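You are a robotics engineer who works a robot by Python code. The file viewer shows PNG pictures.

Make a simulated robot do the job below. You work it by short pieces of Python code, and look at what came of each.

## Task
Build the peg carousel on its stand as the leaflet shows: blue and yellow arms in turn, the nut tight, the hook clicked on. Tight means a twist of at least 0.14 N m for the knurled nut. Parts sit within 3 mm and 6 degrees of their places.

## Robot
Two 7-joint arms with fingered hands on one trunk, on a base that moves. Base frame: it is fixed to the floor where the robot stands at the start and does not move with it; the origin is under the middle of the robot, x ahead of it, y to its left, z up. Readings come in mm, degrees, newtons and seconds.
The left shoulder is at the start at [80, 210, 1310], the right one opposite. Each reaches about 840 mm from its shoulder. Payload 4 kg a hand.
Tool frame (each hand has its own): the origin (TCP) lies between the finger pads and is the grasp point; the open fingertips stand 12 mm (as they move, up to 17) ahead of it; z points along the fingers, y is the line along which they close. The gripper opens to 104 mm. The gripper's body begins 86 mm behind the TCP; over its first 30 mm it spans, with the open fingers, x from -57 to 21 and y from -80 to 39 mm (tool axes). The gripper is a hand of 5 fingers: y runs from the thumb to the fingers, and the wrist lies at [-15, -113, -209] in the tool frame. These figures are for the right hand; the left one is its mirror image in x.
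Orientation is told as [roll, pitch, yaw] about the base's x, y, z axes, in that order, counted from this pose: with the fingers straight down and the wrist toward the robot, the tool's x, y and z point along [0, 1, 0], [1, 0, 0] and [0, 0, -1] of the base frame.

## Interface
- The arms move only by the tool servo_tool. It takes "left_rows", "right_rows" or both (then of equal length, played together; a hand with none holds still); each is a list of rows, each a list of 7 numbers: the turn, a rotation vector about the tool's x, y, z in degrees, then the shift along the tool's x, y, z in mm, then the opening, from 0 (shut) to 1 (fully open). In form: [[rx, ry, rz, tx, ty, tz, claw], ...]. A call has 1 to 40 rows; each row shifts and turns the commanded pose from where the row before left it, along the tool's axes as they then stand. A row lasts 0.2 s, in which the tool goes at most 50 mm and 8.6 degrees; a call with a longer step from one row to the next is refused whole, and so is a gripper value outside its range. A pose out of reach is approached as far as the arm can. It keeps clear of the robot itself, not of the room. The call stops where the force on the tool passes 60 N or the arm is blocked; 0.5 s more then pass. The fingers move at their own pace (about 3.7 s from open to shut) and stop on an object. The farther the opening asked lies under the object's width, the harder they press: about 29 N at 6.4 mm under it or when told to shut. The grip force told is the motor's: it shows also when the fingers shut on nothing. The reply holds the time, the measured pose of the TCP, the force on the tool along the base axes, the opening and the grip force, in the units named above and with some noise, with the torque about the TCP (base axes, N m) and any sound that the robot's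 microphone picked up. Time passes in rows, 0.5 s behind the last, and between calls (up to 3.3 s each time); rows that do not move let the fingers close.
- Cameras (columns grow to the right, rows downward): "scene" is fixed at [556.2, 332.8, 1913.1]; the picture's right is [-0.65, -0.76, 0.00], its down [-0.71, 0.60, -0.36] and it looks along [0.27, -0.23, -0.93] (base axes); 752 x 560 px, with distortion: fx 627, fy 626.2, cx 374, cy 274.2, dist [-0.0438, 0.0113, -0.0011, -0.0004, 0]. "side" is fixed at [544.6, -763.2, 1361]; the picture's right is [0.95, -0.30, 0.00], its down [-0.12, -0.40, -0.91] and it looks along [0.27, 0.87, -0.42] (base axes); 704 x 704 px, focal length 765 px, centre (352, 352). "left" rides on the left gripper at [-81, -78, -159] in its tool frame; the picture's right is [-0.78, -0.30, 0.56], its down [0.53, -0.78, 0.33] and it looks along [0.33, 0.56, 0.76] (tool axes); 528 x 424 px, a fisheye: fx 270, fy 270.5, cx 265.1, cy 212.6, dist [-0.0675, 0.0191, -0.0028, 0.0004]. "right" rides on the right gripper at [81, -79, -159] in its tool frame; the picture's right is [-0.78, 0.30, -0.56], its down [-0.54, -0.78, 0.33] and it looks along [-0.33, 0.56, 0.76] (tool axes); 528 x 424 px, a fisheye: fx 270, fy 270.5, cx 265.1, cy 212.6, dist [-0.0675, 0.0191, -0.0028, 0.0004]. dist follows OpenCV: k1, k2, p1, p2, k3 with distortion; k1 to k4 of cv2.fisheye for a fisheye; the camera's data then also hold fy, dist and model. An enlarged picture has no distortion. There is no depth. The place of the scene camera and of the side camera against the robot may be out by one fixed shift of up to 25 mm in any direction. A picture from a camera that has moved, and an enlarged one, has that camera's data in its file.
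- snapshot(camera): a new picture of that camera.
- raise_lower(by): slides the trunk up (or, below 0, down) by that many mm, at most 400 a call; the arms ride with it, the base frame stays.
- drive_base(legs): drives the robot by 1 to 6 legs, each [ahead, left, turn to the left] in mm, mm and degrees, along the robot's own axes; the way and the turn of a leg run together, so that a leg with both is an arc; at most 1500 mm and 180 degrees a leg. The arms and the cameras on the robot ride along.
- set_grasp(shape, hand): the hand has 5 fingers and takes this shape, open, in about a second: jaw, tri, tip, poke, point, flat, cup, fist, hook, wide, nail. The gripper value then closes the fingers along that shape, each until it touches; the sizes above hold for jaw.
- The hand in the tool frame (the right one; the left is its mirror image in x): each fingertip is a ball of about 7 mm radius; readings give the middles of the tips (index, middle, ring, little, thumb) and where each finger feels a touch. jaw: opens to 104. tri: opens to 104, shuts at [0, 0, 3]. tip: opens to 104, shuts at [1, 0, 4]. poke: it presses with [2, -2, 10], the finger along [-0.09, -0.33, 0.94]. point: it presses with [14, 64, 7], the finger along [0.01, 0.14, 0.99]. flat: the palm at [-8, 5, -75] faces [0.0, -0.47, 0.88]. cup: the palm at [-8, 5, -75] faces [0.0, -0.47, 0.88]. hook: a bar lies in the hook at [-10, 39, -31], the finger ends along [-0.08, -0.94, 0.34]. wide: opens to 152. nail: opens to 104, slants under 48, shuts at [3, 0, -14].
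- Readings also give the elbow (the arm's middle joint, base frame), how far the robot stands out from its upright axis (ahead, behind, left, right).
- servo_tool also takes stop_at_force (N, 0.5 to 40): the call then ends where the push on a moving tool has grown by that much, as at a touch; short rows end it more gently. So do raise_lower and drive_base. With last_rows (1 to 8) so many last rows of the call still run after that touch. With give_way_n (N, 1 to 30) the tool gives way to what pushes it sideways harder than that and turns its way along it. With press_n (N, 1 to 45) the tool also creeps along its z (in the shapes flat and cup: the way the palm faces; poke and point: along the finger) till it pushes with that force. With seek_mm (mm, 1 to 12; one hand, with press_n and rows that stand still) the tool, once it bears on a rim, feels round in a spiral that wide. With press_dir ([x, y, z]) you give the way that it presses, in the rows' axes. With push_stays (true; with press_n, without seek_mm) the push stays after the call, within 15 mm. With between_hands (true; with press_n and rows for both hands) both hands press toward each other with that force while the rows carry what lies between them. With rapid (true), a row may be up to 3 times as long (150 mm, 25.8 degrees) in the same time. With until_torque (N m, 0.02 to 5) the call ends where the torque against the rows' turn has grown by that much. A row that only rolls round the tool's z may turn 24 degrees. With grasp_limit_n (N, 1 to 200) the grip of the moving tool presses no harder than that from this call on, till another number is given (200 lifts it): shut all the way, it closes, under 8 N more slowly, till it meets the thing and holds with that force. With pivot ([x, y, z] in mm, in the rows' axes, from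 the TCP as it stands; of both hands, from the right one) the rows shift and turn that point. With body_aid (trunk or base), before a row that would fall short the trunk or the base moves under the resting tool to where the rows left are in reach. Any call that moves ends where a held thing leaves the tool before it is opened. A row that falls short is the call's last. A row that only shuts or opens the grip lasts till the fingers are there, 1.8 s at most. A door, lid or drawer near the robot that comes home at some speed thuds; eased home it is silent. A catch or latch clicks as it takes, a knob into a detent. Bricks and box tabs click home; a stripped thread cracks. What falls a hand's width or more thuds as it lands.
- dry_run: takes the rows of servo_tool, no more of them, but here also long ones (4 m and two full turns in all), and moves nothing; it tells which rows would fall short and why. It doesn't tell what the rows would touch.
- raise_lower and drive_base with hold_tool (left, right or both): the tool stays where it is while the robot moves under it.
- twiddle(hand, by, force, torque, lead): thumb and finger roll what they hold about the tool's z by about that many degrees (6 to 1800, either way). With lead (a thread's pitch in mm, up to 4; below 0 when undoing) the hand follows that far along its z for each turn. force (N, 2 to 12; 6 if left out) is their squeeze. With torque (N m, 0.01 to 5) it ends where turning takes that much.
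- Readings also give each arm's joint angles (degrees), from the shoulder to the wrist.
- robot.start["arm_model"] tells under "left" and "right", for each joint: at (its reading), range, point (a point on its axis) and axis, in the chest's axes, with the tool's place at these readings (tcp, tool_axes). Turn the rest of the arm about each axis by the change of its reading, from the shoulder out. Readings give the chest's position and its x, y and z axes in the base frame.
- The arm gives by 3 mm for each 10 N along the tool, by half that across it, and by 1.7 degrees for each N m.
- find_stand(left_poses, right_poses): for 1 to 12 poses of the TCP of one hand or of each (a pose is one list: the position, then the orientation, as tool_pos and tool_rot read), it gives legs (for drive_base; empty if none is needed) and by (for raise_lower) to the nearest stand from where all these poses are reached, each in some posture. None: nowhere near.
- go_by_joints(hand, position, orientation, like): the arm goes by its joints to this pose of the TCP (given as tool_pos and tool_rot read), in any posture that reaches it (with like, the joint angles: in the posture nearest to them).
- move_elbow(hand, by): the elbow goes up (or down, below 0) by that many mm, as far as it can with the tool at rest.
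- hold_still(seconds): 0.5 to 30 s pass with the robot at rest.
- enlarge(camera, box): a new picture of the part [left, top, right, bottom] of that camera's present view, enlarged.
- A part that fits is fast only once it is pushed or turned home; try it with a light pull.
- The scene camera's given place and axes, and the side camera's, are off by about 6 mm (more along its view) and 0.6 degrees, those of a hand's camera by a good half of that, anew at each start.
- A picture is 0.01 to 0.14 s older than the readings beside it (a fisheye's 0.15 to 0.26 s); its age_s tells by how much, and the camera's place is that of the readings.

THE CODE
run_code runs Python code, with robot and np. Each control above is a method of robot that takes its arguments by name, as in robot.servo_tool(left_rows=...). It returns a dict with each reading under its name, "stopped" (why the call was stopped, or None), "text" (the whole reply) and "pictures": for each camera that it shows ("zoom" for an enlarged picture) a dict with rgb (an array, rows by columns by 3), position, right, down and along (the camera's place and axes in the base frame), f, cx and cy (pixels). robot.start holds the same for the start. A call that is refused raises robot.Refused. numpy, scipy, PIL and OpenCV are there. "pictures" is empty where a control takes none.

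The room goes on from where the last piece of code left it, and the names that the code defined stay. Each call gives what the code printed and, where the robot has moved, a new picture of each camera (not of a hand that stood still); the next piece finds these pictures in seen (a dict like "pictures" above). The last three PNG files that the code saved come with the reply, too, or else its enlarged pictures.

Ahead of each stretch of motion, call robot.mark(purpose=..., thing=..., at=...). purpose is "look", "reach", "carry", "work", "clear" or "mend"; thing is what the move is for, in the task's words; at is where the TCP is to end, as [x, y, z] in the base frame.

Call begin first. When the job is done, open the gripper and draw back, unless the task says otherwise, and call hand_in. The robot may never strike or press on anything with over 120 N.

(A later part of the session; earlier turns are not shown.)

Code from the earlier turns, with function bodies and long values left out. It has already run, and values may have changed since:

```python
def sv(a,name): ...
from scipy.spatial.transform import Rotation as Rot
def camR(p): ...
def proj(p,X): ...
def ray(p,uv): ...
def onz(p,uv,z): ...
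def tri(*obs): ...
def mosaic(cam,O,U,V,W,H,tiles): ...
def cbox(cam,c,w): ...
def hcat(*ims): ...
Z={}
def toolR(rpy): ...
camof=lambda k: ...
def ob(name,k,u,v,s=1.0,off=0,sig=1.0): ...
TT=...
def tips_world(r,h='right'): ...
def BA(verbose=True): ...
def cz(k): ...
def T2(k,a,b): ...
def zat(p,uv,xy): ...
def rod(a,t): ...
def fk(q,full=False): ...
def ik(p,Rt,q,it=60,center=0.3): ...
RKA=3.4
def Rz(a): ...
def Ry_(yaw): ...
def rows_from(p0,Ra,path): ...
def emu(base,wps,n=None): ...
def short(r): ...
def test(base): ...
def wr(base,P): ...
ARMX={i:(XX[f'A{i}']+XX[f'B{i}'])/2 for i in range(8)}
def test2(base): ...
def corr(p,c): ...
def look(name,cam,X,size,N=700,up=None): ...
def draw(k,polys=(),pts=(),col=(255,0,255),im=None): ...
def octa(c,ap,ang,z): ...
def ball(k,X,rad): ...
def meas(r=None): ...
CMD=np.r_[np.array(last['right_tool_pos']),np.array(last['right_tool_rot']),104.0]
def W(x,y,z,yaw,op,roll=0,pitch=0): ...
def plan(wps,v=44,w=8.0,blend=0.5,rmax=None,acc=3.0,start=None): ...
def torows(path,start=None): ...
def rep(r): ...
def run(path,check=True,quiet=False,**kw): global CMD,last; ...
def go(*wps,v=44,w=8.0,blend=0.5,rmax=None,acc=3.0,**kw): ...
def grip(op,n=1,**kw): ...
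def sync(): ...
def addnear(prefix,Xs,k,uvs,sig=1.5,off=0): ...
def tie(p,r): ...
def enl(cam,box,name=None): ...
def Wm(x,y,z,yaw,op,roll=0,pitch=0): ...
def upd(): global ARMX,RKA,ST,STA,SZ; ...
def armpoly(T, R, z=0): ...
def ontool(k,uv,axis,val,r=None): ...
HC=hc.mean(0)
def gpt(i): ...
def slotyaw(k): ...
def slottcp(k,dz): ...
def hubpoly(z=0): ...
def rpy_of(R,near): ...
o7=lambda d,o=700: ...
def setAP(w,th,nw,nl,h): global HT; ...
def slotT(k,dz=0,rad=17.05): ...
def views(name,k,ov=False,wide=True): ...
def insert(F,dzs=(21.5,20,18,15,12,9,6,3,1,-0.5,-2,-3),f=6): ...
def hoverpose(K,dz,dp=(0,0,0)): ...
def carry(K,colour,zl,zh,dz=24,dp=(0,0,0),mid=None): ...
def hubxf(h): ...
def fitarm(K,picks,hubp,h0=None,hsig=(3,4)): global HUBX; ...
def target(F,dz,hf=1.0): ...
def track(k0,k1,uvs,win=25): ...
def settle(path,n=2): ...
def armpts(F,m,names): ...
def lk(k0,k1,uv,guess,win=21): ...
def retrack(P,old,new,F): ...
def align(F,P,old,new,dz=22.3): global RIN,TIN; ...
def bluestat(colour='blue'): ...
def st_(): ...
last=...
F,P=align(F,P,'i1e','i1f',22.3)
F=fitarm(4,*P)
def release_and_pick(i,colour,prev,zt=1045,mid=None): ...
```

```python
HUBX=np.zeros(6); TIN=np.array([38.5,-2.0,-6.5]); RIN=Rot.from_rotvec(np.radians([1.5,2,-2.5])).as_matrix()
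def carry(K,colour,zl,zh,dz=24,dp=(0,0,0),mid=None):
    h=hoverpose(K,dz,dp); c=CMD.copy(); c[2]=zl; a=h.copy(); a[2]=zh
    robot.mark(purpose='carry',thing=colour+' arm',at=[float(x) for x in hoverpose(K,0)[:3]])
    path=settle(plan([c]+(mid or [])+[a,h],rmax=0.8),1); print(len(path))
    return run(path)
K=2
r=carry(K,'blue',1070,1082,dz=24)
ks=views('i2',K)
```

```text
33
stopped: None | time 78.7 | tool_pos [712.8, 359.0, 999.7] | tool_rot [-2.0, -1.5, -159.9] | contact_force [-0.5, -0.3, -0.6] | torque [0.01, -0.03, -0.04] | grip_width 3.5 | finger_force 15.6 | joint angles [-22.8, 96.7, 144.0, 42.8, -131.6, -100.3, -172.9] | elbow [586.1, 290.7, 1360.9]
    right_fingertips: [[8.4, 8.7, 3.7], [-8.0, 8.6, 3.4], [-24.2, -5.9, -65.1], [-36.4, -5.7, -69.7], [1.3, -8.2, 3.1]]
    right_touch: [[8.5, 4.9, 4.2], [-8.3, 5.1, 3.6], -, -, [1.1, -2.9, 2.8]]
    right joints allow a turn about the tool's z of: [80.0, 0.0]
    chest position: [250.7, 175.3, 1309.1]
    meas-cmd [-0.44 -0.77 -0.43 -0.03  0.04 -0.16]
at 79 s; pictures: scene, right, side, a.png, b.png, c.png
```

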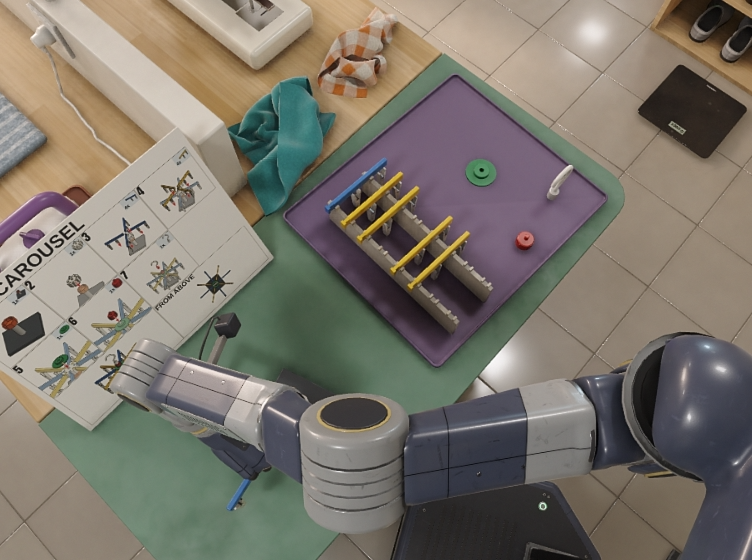

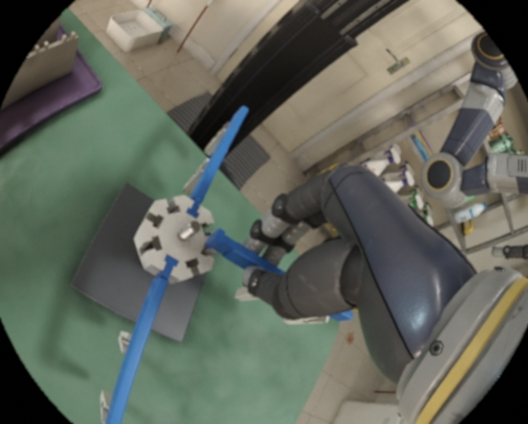

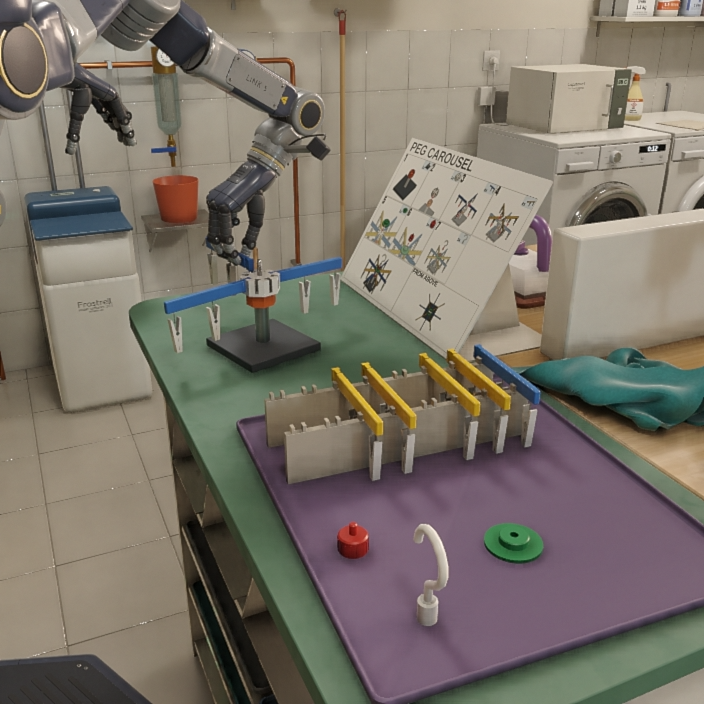

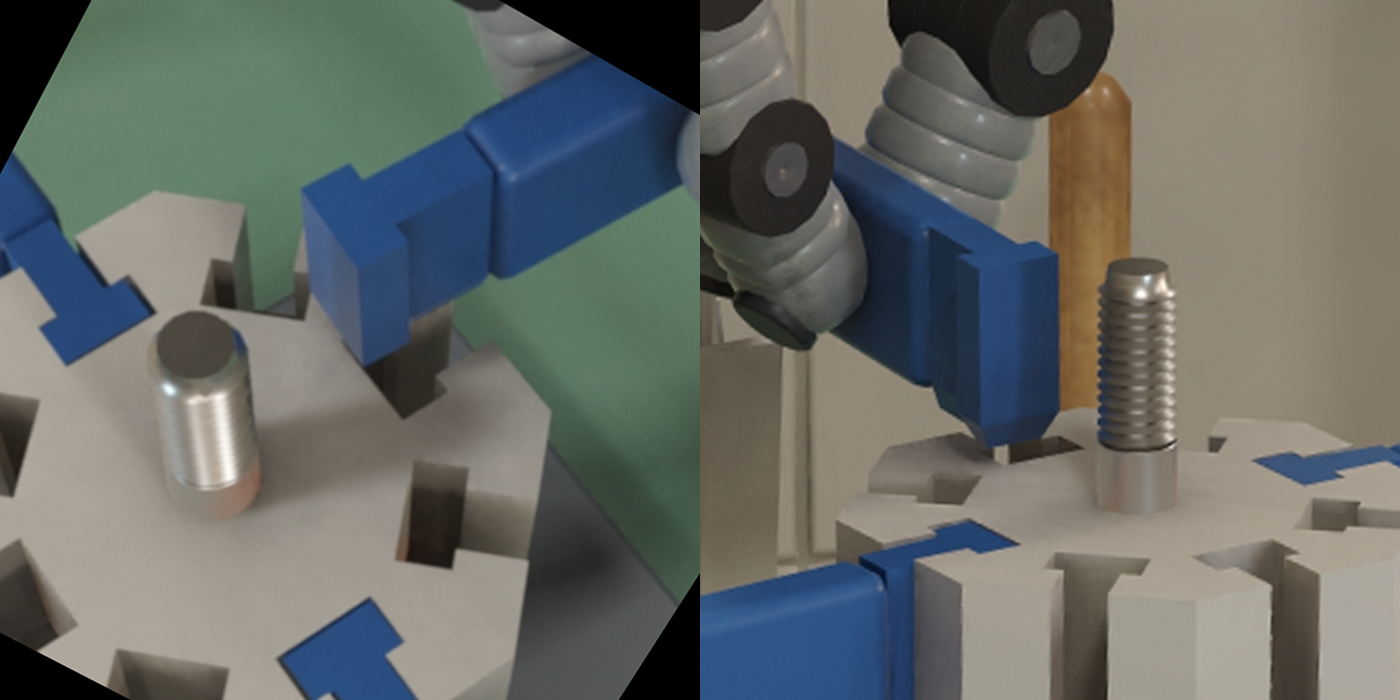

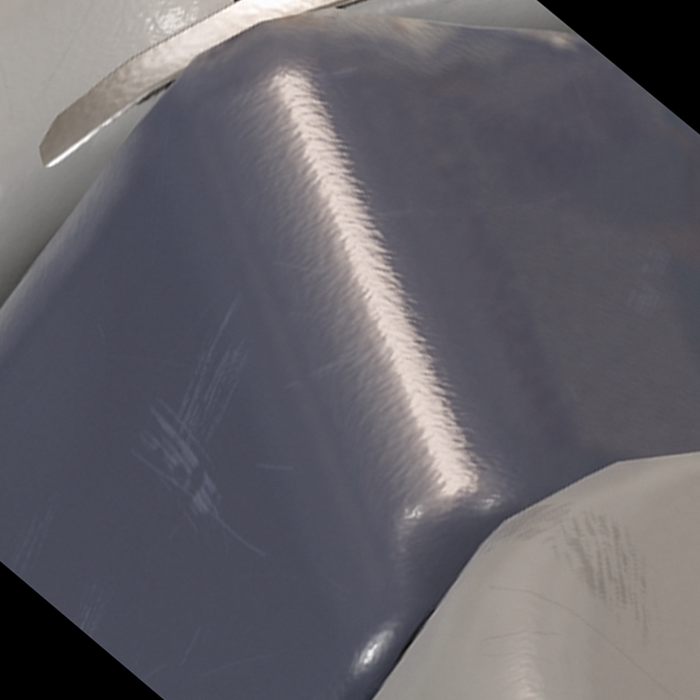

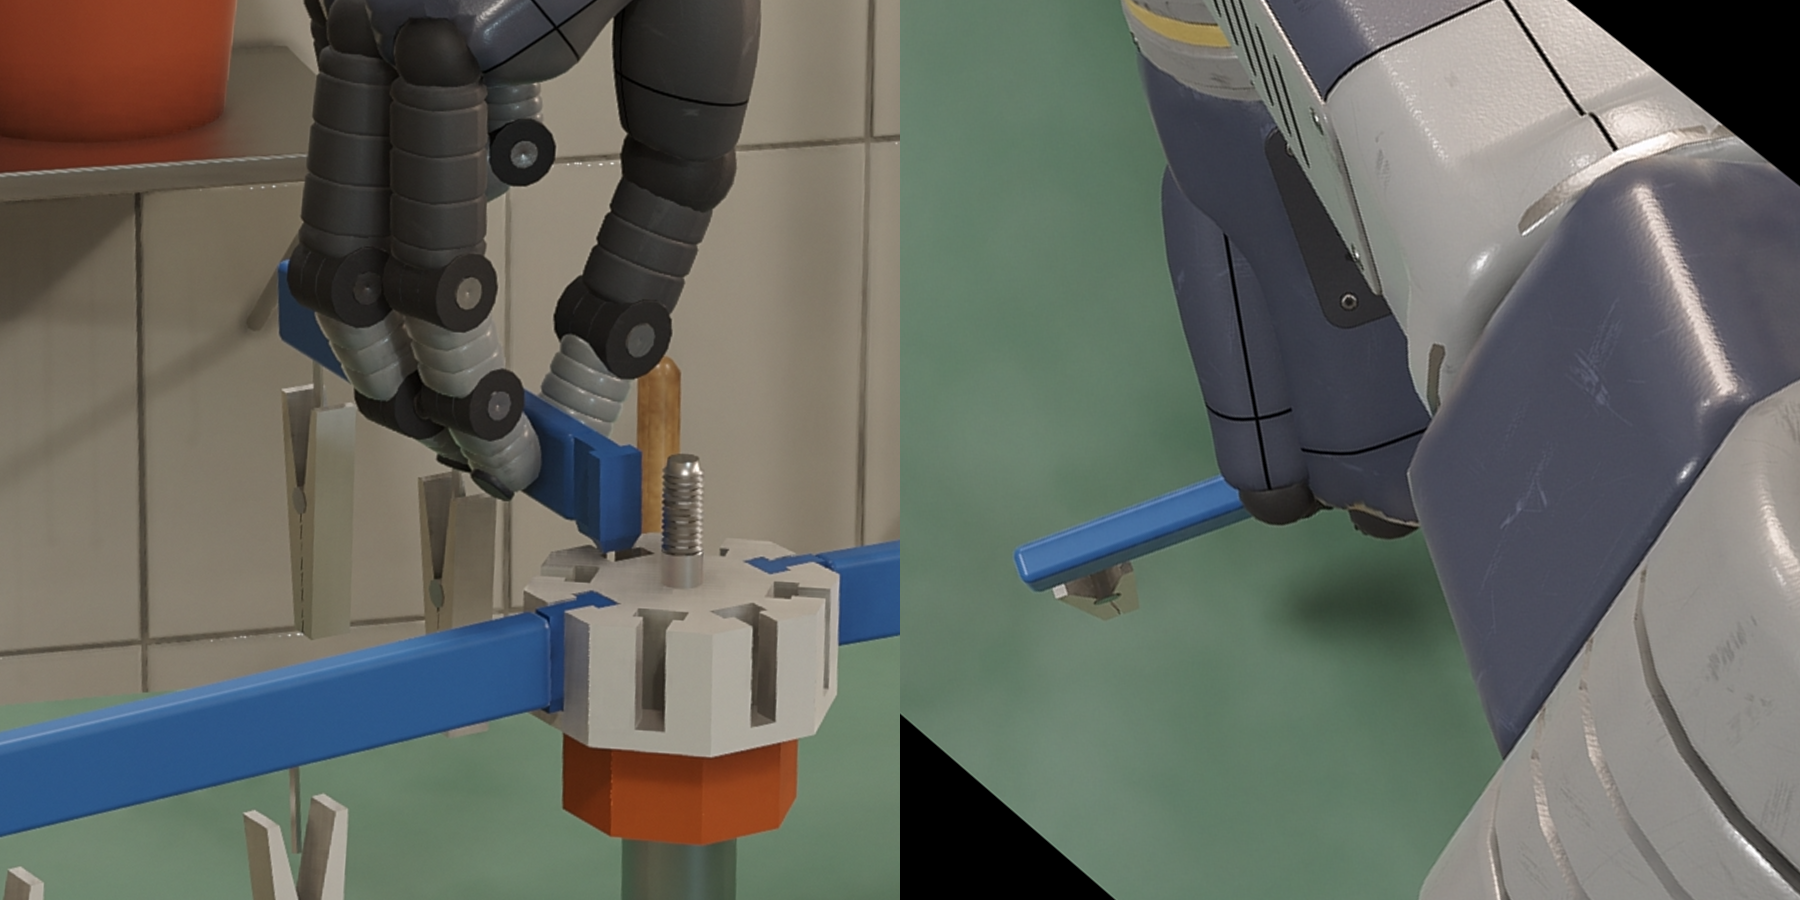

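```python
P=({'i2_r':{'F+':(302,188),'F-':(358,267),'B-':(408,241),'B+':(350,164),'Fb-':(364,366),'Fb+':(310,286),'N-':(490,172),'N+':(460,131),'Bb-':(411,340)},
 'i2_sd':o7({'F+':(979,268),'B+':(956,256),'F-':(1057,254),'B-':(1035,242),'Fb+':(981,422),'Fb-':(1059,410),'N+':(929,228)}),
 'i2w_sc':{'tip':(121,564)}},
 {'i2_r':[(157,191),(246,206),(551,411),(529,561),(395,561),(415,461),(404,418),(371,597),(277,658),(302,321),(200,306),(156,313),(66,366),(40,399),(195,345),(229,668),(118,649),(77,625),(20,540)],
  'i2_sd':o7([(961,585),(1109,594),(1196,600),(1149,560),(1054,553),(1020,544),(1138,265),(1319,574),(1252,461)]),
  'h4_sc':[(349,92),(535,167),(613,349),(537,534),(351,610),(164,535),(85,351),(162,168),(349,305)]})
F=fitarm(2,*P)
print(target(F,22)-CMD)
print(robot.dry_run(right_rows=torows([target(F,d) for d in (23,22,20,15,10,5,0,-3)]))['text'])
```

```text
i2_r {'F+': [0.1, 0.5], 'F-': [0.3, 0.3], 'B-': [0.4, -0.6], 'B+': [1.5, -1.4], 'Fb-': [-0.7, 0.0], 'Fb+': [1.5, 5.4], 'N-': [-0.5, -1.2], 'N+': [-0.9, 0.4], 'Bb-': [-1.6, 0.7]}
  i2_sd {'F+': [0.1, 0.3], 'B+': [0.3, -1.2], 'F-': [-0.1, -0.3], 'B-': [-1.0, -1.6], 'Fb+': [-0.6, 5.4], 'Fb-': [-1.1, 2.4], 'N+': [2.3, -2.3]}
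  i2w_sc {'tip': [1.1, -0.2]}
  hub i2_r [2.3 1.5 1.5 2.9 2.5 0.6 0.6 1.3 1.1 2.2 2.9 0.6 1.6 1.6 0.9 1.4 1.4 0.4 0.6]
  hub i2_sd [1.7 3.  0.5 0.9 1.2 1.  2.4 1.2 1.5]
  hub h4_sc [1.  0.7 0.8 1.6 0.5 1.4 0.1 0.6 1.3]
in hand [40.11  1.94 -5.75  2.44  0.95  0.88] +- [0.21 0.19 0.23 0.31 0.34 0.21]
hub [ 0.05  0.12 -0.02 -0.24 -0.    0.14] +- [0.15 0.21 0.22 0.18 0.17 0.12]
{'right': array([ 0.75,  2.06, -0.12,  0.36,  0.11,  0.09]), 'scene': array([-0.02, -0.04,  0.  , -0.  ,  0.02, -0.07]), 'side': array([-0.51, -0.  , -0.  , -0.03, -0.03,  0.06])}
T in slot frame (inward, y, down) [  1.66   4.19 -21.72] bottom [ 1.24  3.82 -1.73] rot [ 1.03 -1.24  3.71]
[ 0.72  2.16 -0.65  1.26 -1.03  3.66  0.  ]
every row is in reach
right fingertips at the last pose, as now bent (base frame): [[709.0, 349.0, 971.0], [702.0, 365.0, 971.0], [711.0, 386.0, 1040.0], [706.0, 397.0, 1045.0], [721.0, 363.0, 971.0]]
at 79 s; pictures: scene, side
```

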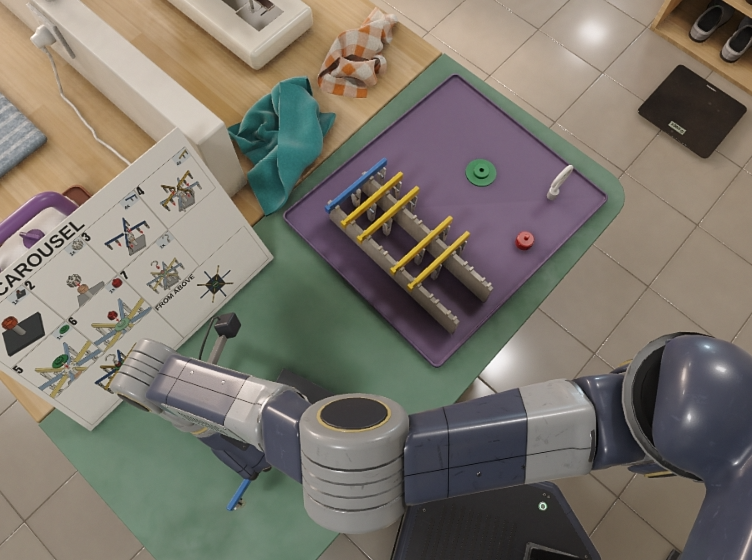

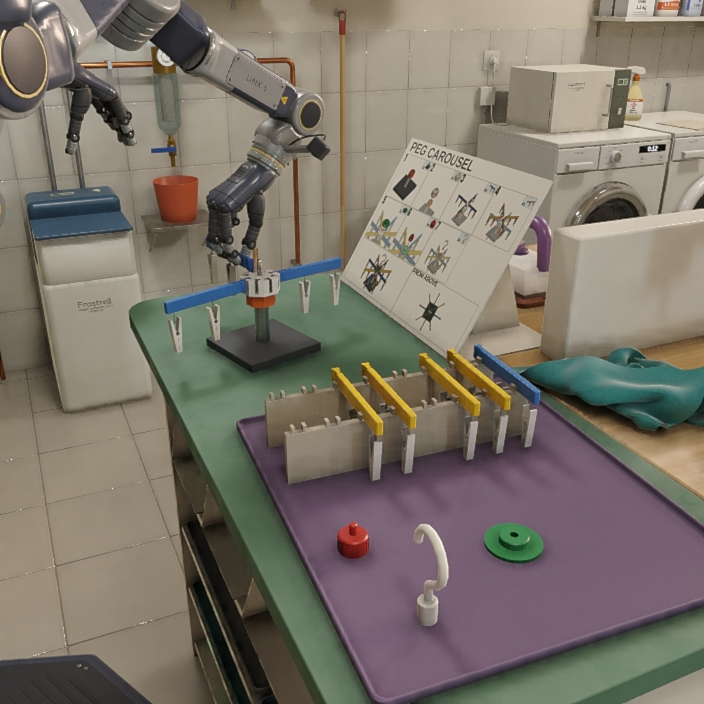

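```python
F,P=align(F,P,'i2','i2b',22.0)
```

```text
stopped: None | time 80.2 | tool_pos [713.6, 360.9, 999.7] | tool_rot [-0.7, -2.6, -155.9] | contact_force [0.6, -0.1, 0.2] | torque [0.03, 0.0, 0.03] | grip_width 3.5 | finger_force 14.5 | joint angles [-22.9, 94.4, 143.3, 37.9, -133.0, -103.5, -173.2] | elbow [585.7, 294.2, 1349.4]
    right_mean force: [-0.01, 0.18, -0.15]
    right_fingertips: [[8.4, 8.7, 3.7], [-8.0, 8.6, 3.4], [-24.2, -5.9, -65.1], [-36.4, -5.7, -69.7], [1.3, -8.2, 3.1]]
    right_touch: [[9.3, 4.9, 4.3], [-7.9, 5.1, 3.6], -, -, [0.8, -3.0, 3.2]]
    right joints allow a turn about the tool's z of: [90.0, 0.0]
    chest position: [250.6, 175.4, 1309.1]
    meas-cmd [-0.35 -1.04  0.21  0.01 -0.03  0.18]
  i2b_r {'F+': [-0.4, -0.5], 'F-': [-0.1, 1.6], 'B-': [0.1, 1.1], 'B+': [2.0, -1.4], 'Fb-': [2.5, -4.1], 'N-': [-0.4, 0.0], 'N+': [-0.9, 0.6], 'Bb-': [-2.0, 0.3]}
  i2b_sd {'F+': [-0.7, 0.6], 'B+': [-0.1, -0.2], 'F-': [-1.2, -0.6], 'Fb+': [0.9, 5.4], 'Fb-': [0.2, -1.4], 'N+': [1.4, -0.5]}
  i2bw_sc {'tip': [-0.4, 1.1]}
  hub i2b_r [0.7 3.4 2.6 4.8 2.9 0.8 1.9 1.5 1.4 1.5 2.3 1.4 1.8 0.5 1.6]
  hub i2b_sd [2.3 2.7 0.3 0.8 1.1 0.8 2.6 1.3 0.5]
in hand [39.93  2.27 -5.04  2.4   1.09  0.78] +- [0.5  0.41 0.28 0.37 0.38 0.25]
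hub [ 0.2   1.13 -0.35 -0.26  0.12  0.36] +- [0.24 0.59 0.3  0.21 0.2  0.17]
{'right': array([ 0.87,  1.86,  0.55, -0.01, -0.06, -0.26]), 'scene': array([ 0.03, -0.01,  0.  ,  0.  ,  0.  , -0.02]), 'side': array([-0.55, -0.02, -0.02, -0.  ,  0.  ,  0.04])}
T in slot frame (inward, y, down) [  0.96   0.67 -22.3 ] bottom [ 1.03  0.67 -2.3 ] rot [ 0.01  0.22 -0.23]
at 80 s; pictures: scene, right, side, a.png, b.png, c.png
```

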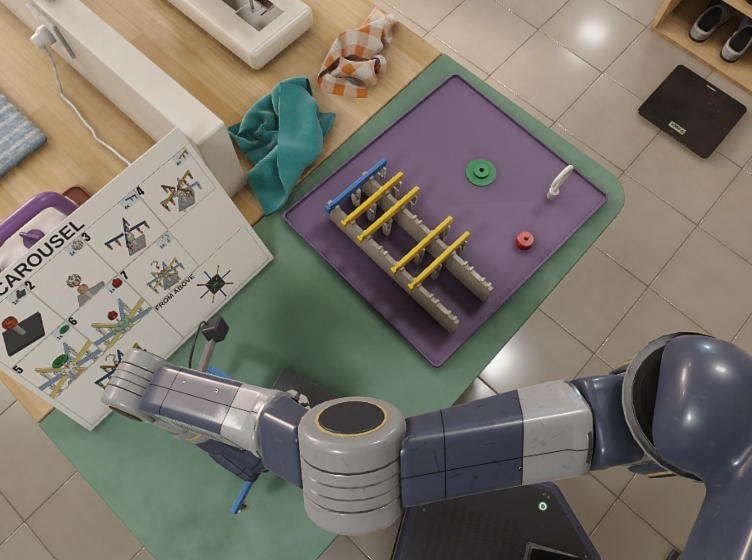

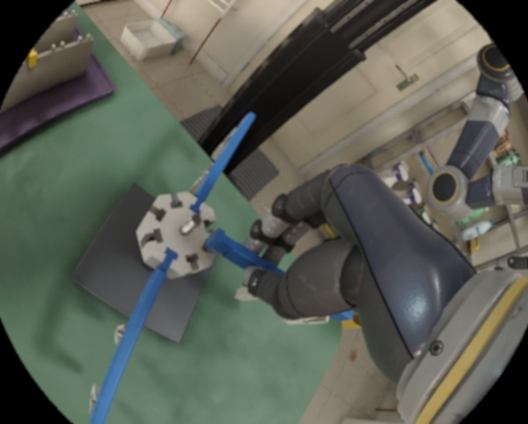

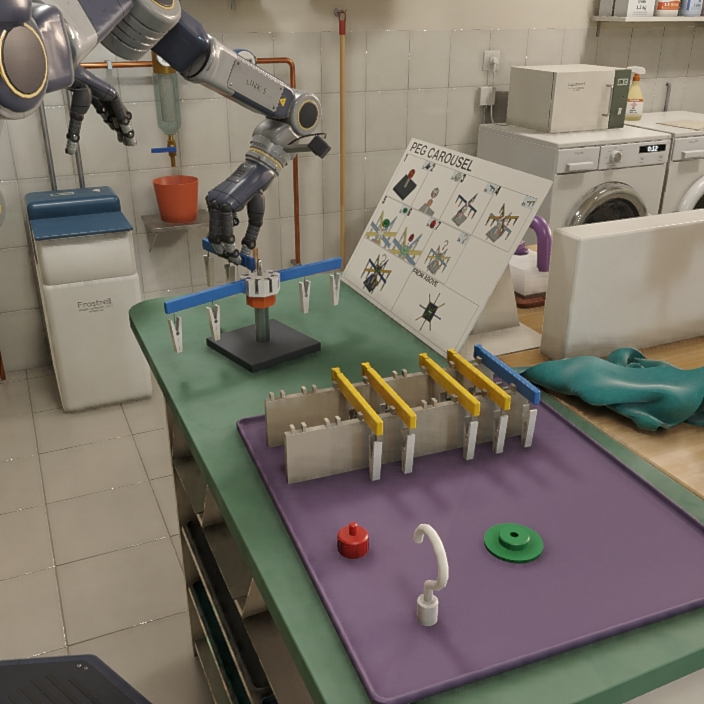

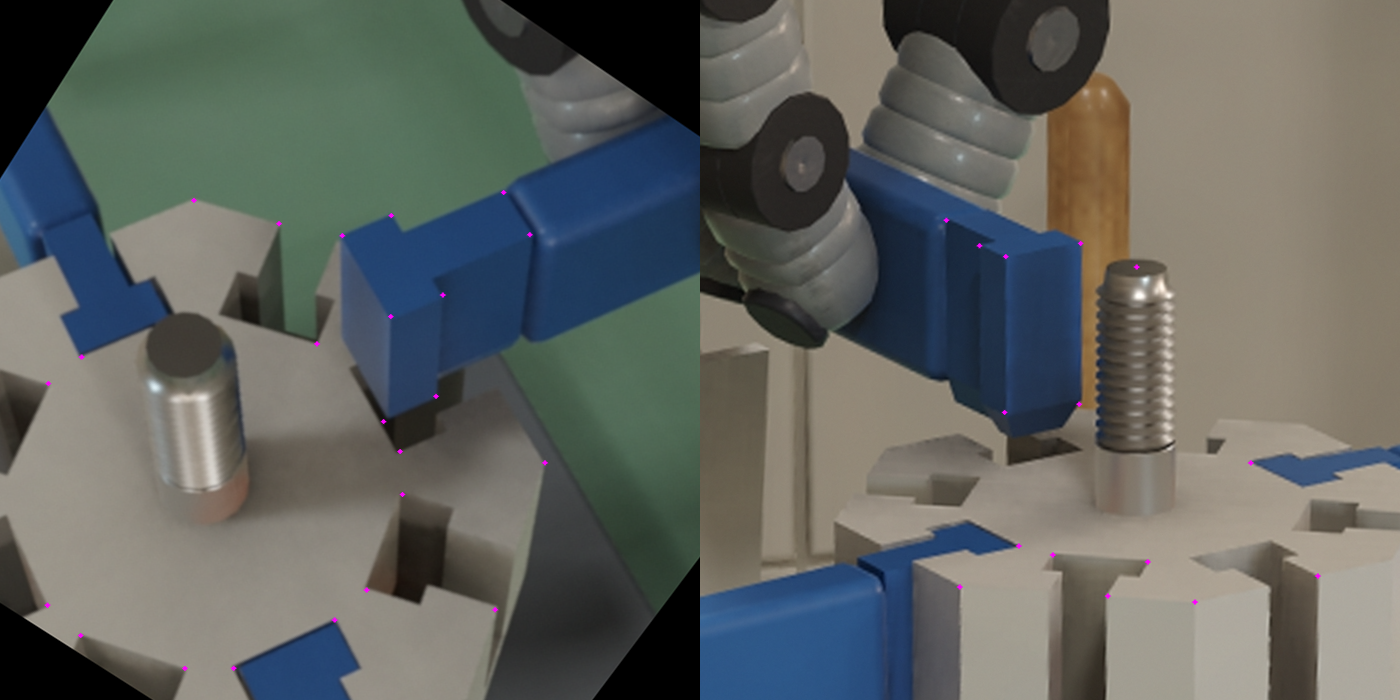

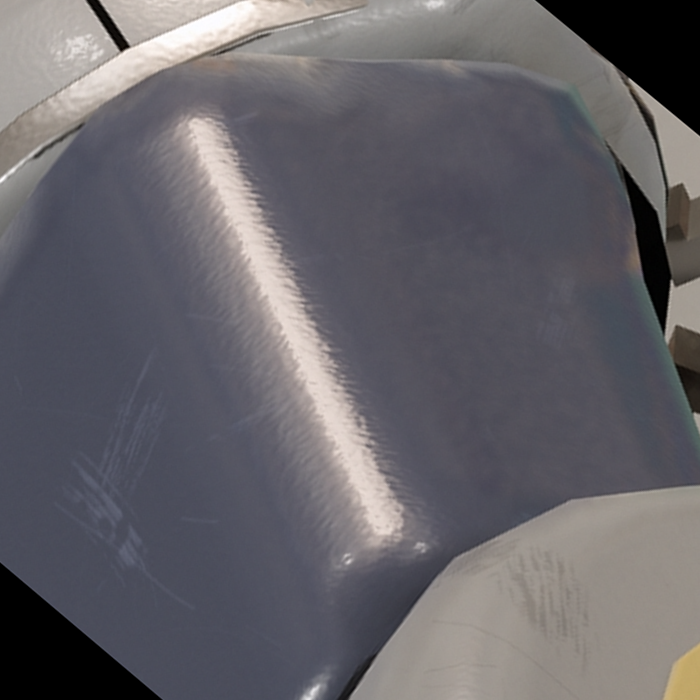

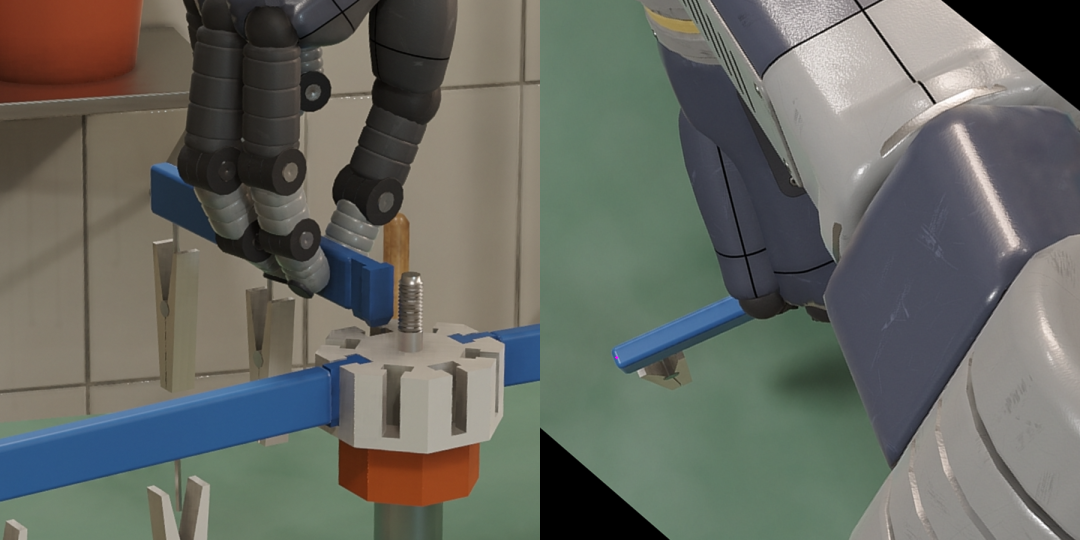

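```python
P[1]['h4_sc']=[(349,92),(535,167),(613,349),(537,534),(351,610),(164,535),(85,351),(162,168),(349,305)]
P[0]['i2b_r']['Fb-']=(386,417); P[0]['i2b_sd'].pop('Fb+')
F=fitarm(2,*P)
def insert(F,dzs=(21.3,20,18,15,12,9,6,3,1,-0.5,-2,-3),f=4,right=False):
    global TIN,RIN
    TIN=F['tin'].copy(); RIN=F['Rin'].copy()
    return run([target(F,d,float(np.clip((d+1)/11,0,1)) if right else 1) for d in dzs],stop_at_force=f)
r=insert(F)
ks=views('i2c',2,wide=False)
```

```text
i2b_r {'F+': [-0.2, -0.3], 'F-': [0.2, 1.6], 'B-': [0.2, 0.9], 'B+': [2.0, -1.4], 'Fb-': [0.6, -0.2], 'N-': [-0.3, -0.4], 'N+': [-0.9, 0.2], 'Bb-': [-1.0, -0.1]}
  i2b_sd {'F+': [-0.7, 1.2], 'B+': [-0.1, 0.2], 'F-': [-1.1, -0.1], 'Fb-': [0.3, -1.0], 'N+': [1.5, -0.4]}
  i2bw_sc {'tip': [3.0, -0.4]}
  hub i2b_r [0.8 3.4 2.7 4.7 2.8 0.9 1.9 1.5 1.3 1.6 2.3 1.3 1.7 0.5 1.6]
  hub i2b_sd [1.9 3.1 0.6 0.8 1.1 0.8 2.4 1.3 1.1]
  hub h4_sc [1.1 0.6 0.8 1.6 0.5 1.5 0.1 0.7 0.9]
in hand [40.73  2.85 -5.29  2.49  0.92  0.89] +- [0.21 0.2  0.22 0.34 0.33 0.22]
hub [ 0.03  0.09  0.01 -0.29  0.1   0.13] +- [0.15 0.2  0.22 0.17 0.17 0.12]
{'right': array([ 1.01,  2.89,  0.13,  0.06, -0.  , -0.06]), 'scene': array([-0.01, -0.02,  0.01,  0.  ,  0.01, -0.08]), 'side': array([-0.52, -0.02, -0.02, -0.01, -0.01,  0.09])}
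T in slot frame (inward, y, down) [  0.9    0.71 -22.22] bottom [ 0.91  0.68 -2.22] rot [ 0.09  0.02 -0.34]
stopped: None | time 82.9 | tool_pos [712.6, 362.5, 975.5] | tool_rot [-0.8, -2.6, -156.4] | contact_force [0.5, 0.1, 1.8] | torque [-0.07, -0.02, -0.01] | grip_width 3.6 | finger_force 14.9 | joint angles [-22.7, 90.4, 141.1, 35.0, -129.5, -102.9, -172.5] | elbow [586.7, 292.6, 1328.8]
    right_fingertips: [[8.4, 8.7, 3.7], [-8.0, 8.6, 3.4], [-24.2, -5.9, -65.1], [-36.4, -5.7, -69.7], [1.3, -8.2, 3.1]]
    right_touch: [[9.0, 4.5, 4.8], [-7.8, 5.2, 3.8], -, -, [0.9, -2.5, 3.7]]
    right joints allow a turn about the tool's z of: [110.0, 0.0]
    chest position: [251.4, 174.1, 1309.3]
    meas-cmd [-1.83 -0.5   1.23 -0.07  0.06  0.02]
at 83 s; pictures: scene, right, side, a.png, b.png
```

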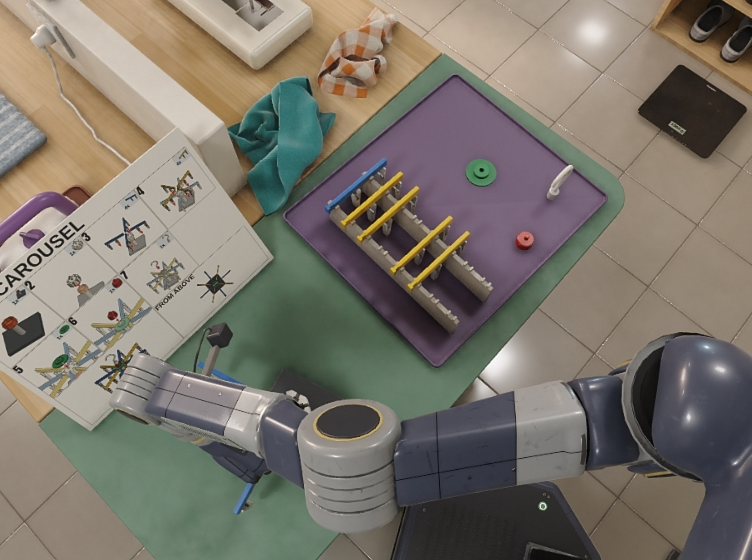

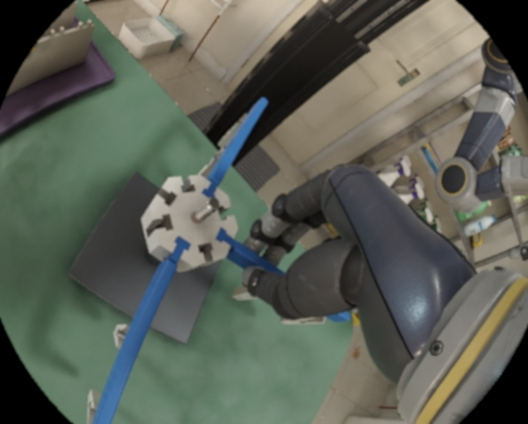

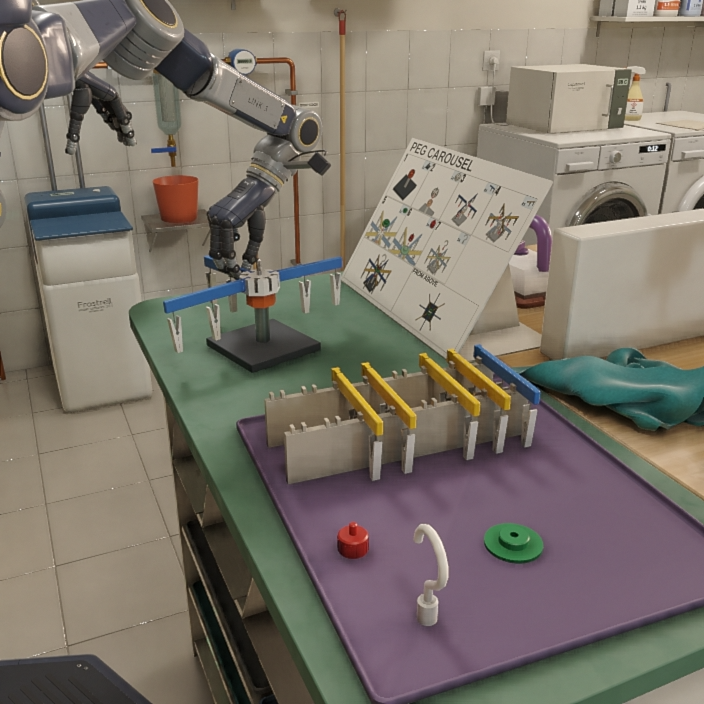

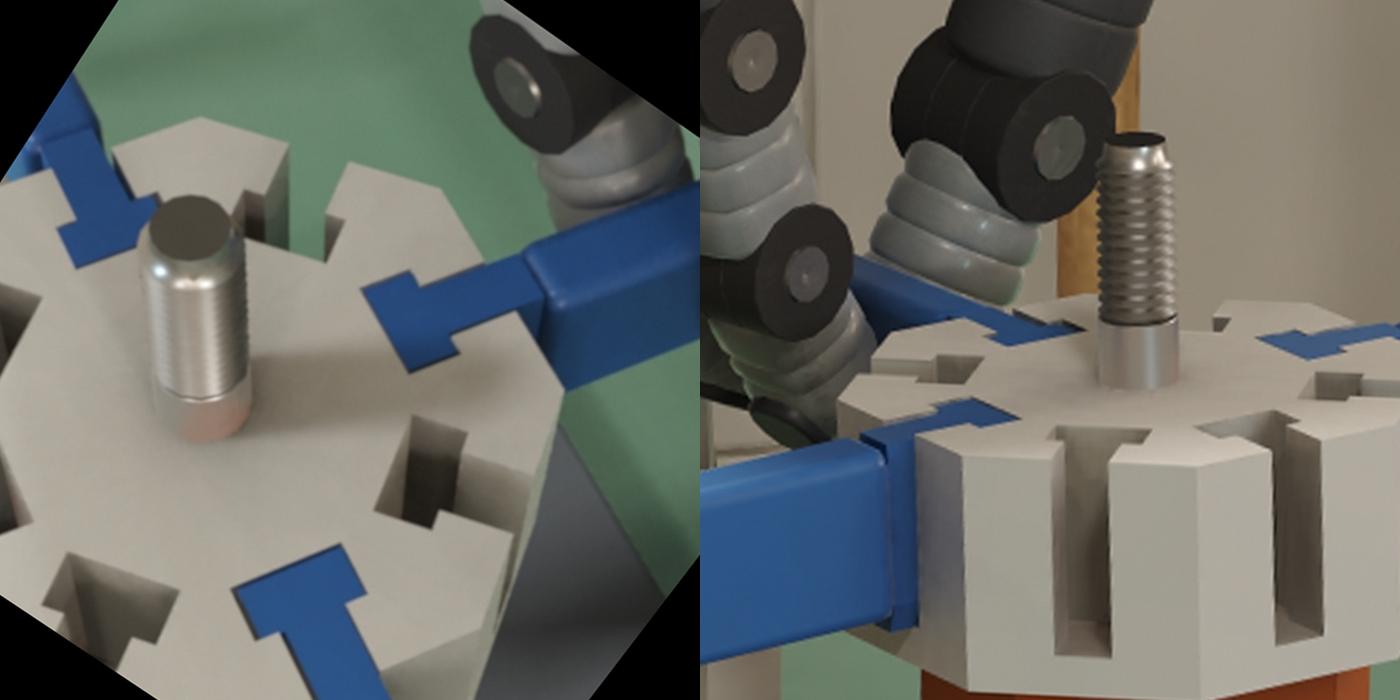

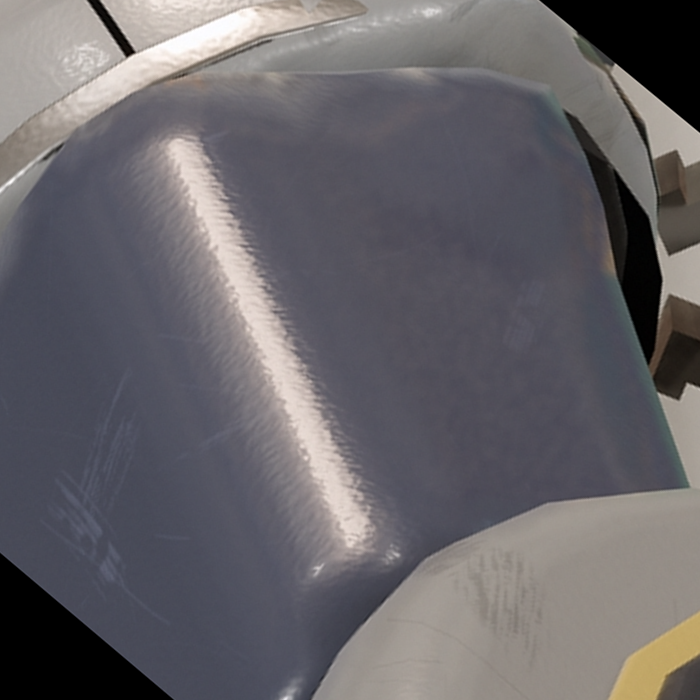

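```python
ARM0={i:ARMX[i].copy() for i in range(8)}
def remeasure(ids):
    Z['T1n_sc']=enl('scene',cbox('scene',(418,295),90)); Z['T2n_sc']=enl('scene',cbox('scene',(352,230),90))
    for i in ids:
        k='T1' if i<4 else 'T2'; uv=np.array(TT[i][:2],float); q=lk(k+'_sc',k+'n_sc',uv,uv)
        if any(a is None for a in q): print(i,'lost'); continue
        d=(onz(cz(k+'n_sc'),q,946.4)-onz(cz(k+'_sc'),uv,946.4)).mean(0); ARMX[i]=ARM0[i]+d; print(i,d)
remeasure([2,3,5,6,7])
def pickpath(i,zt=1045,mid=None):
    c=CMD.copy(); c[2]+=0.5; c[6]=16; g=gpt(i); up=c.copy(); up[2]=zt+10
    return plan([up]+(mid or [])+[W(g[0]+0.7,g[1]+0.5,1020,RKA,13),W(g[0]+0.7,g[1]+0.5,g[2]+20,RKA,13)],rmax=0.9,start=c)
p=pickpath(7); g=gpt(7); h=hoverpose(6,25)
full=list(p[1::2])+[W(*g,RKA,0),W(g[0],g[1],1040,RKA,0),h,hoverpose(6,-3)]
print(len(p),robot.dry_run(right_rows=torows(full))['text'])
```

```text
2 [-0.68 -0.22  0.  ]
3 [-0.66 -0.18 -0.  ]
5 [-0.68 -0.14  0.  ]
6 [-0.73 -0.06 -0.  ]
7 [-0.7  -0.02  0.  ]
31 every row is in reach
right fingertips at the last pose, as now bent (base frame): [[760.0, 266.0, 969.0], [767.0, 250.0, 970.0], [757.0, 229.0, 1038.0], [762.0, 218.0, 1044.0], [747.0, 252.0, 970.0]]
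at 83 s; pictures: scene, side, 520_zoom.png, 521_zoom.png
```

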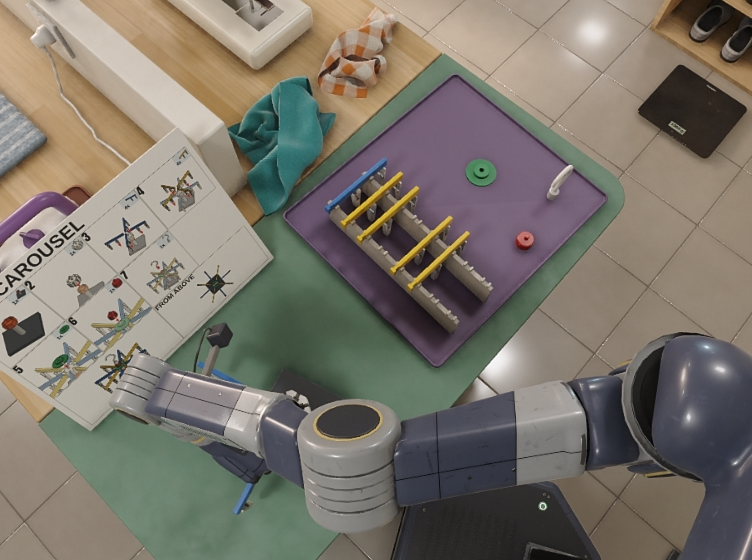

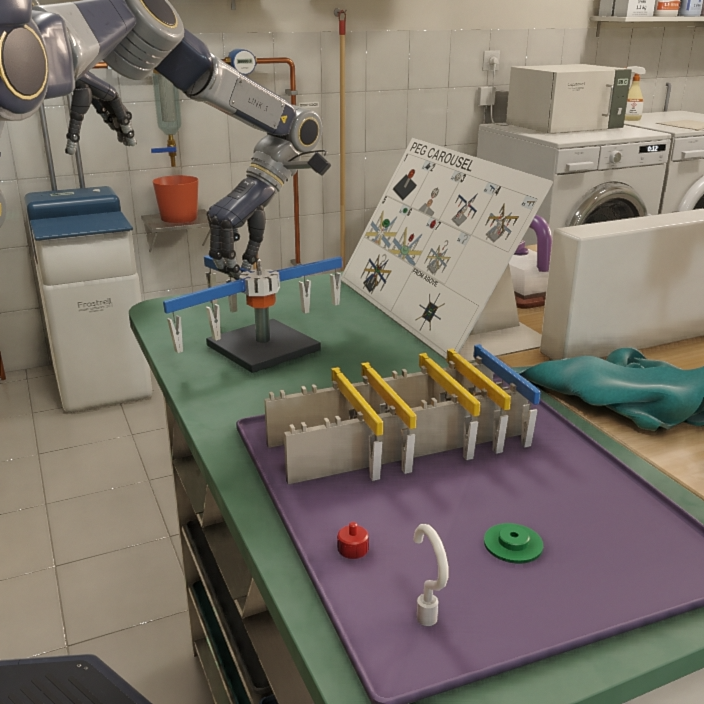

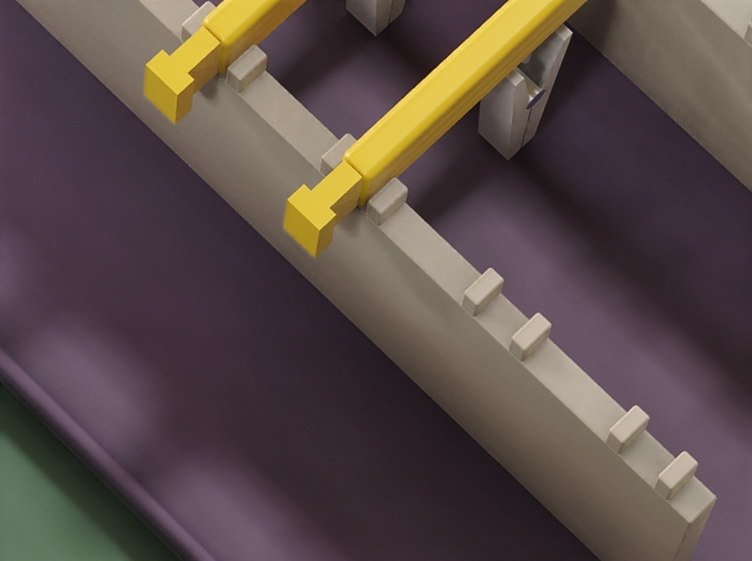

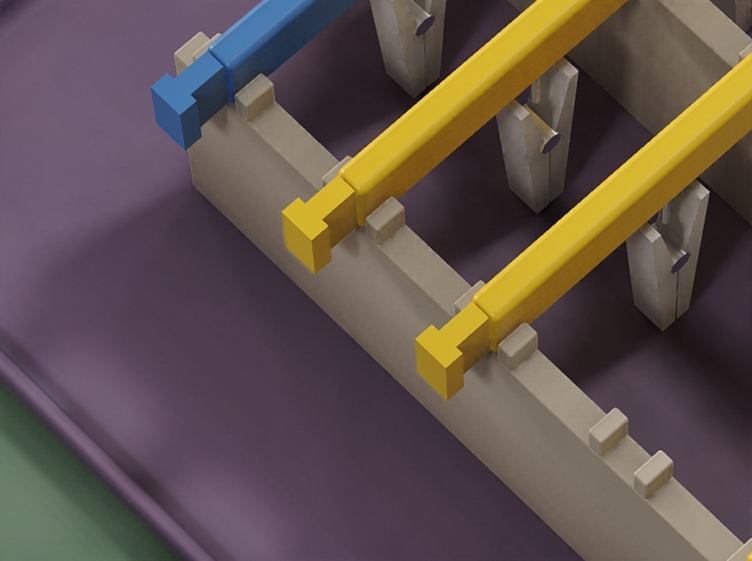

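```python
def release_and_pick(i,colour,prev,zt=1045,mid=None):
    robot.mark(purpose='clear',thing=prev,at=[float(CMD[0]),float(CMD[1]),zt])
    c=CMD.copy(); c[2]+=0.5; c[6]=16
    g=gpt(i)+Ry_(RKA)@[0,-0.3,0]; y=RKA
    path=pickpath(i,zt,mid)
    s=short(robot.dry_run(right_rows=torows(path[1::2] if len(path)>40 else path))); assert s=='ok',s
    run([c],check=False,quiet=True)
    if last['right_grip_width']<12: grip(16,quiet=True)
    print('open',last['right_grip_width'],last['right_finger_force'],last['right_contact_force'],last.get('right_touch'))
    robot.mark(purpose='reach',thing=colour+' arm',at=[float(x) for x in g])
    run(path,quiet=True)
    assert not last['stopped'], last['text']
    off=(meas()-CMD[:6])[:3]; print('off',off); assert abs(off).max()<3.5
    off=0.4*off+0.6*np.array([-0.7,-0.6,1.4])
    r=go(W(*(g-off),y,13),v=10,acc=2,stop_at_force=5)
    print('arm in tool',(ARMX[i]-meas()[:3])@toolR(meas()[3:]))
    assert not r['stopped'] and np.linalg.norm(r['right_contact_force'])<4
    r=grip(0,n=2,grasp_limit_n=15)
    ks=[look(f'p{i}','right',g+[0,15,0],100),look(f'p{i}','side',g,80)]
    sv(hcat(*[draw(k,[armpoly(ARMX[i],Ry_(RKA))]) for k in ks]),'a.png')
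    ks=[look(f'h{i}','scene',HC,80),look(f'h{i}','side',HC,340)]
    sv(hcat(draw(ks[0]),draw(ks[1])),'b.png')
release_and_pick(7,'blue','blue arm')
```

```text
open 15.7 0.0 [0.1, -0.2, -0.4] None
off [ 0.5  -0.36 -0.2 ]
stopped: None | time 93.3 | tool_pos [972.3, 12.6, 940.4] | tool_rot [0.3, 0.0, 3.5] | contact_force [0.5, -0.1, 0.5] | torque [0.0, 0.01, -0.02] | grip_width 13.4 | finger_force 0.0 | joint angles [7.9, 88.6, 123.4, 72.3, -55.4, -40.4, -78.4] | elbow [696.5, 178.6, 1313.4]
    right_fingertips: [[8.2, 14.1, 4.1], [-8.5, 13.9, 3.9], [-25.2, -7.1, -55.7], [-36.9, -9.1, -62.8], [0.6, -15.3, 2.6]]
    right joints allow a turn about the tool's z of: [20.0, -80.0]
    chest position: [251.1, 174.5, 1309.8]
    meas-cmd [-2.12  0.05 -0.34  0.3   0.    0.23]
arm in tool [37.36  2.31 -5.91]
stopped: None | time 94.8 | tool_pos [972.7, 12.9, 940.4] | tool_rot [0.2, 0.0, 3.6] | contact_force [1.7, 0.9, -0.7] | torque [-0.02, -0.02, 0.05] | grip_width 4.5 | finger_force 15.1 | joint angles [7.9, 88.6, 123.4, 72.3, -55.3, -40.4, -78.5] | elbow [696.5, 178.6, 1313.4]
    right_mean force: [0.58, -0.02, 0.02]
    right_fingertips: [[8.3, 8.8, 3.5], [-9.7, 9.5, 4.3], [-24.0, -6.5, -62.5], [-35.5, -8.0, -67.5], [-0.2, -8.6, 2.1]]
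    right_touch: [[7.7, 3.7, 3.7], [-9.2, 4.0, 3.7], -, -, [-0.5, -4.7, 2.0]]
    right joints allow a turn about the tool's z of: [20.0, -80.0]
    chest position: [251.4, 174.7, 1309.8]
    meas-cmd [-1.72  0.35 -0.34  0.2   0.    0.33]
at 95 s; pictures: scene, right, side, a.png, b.png
```

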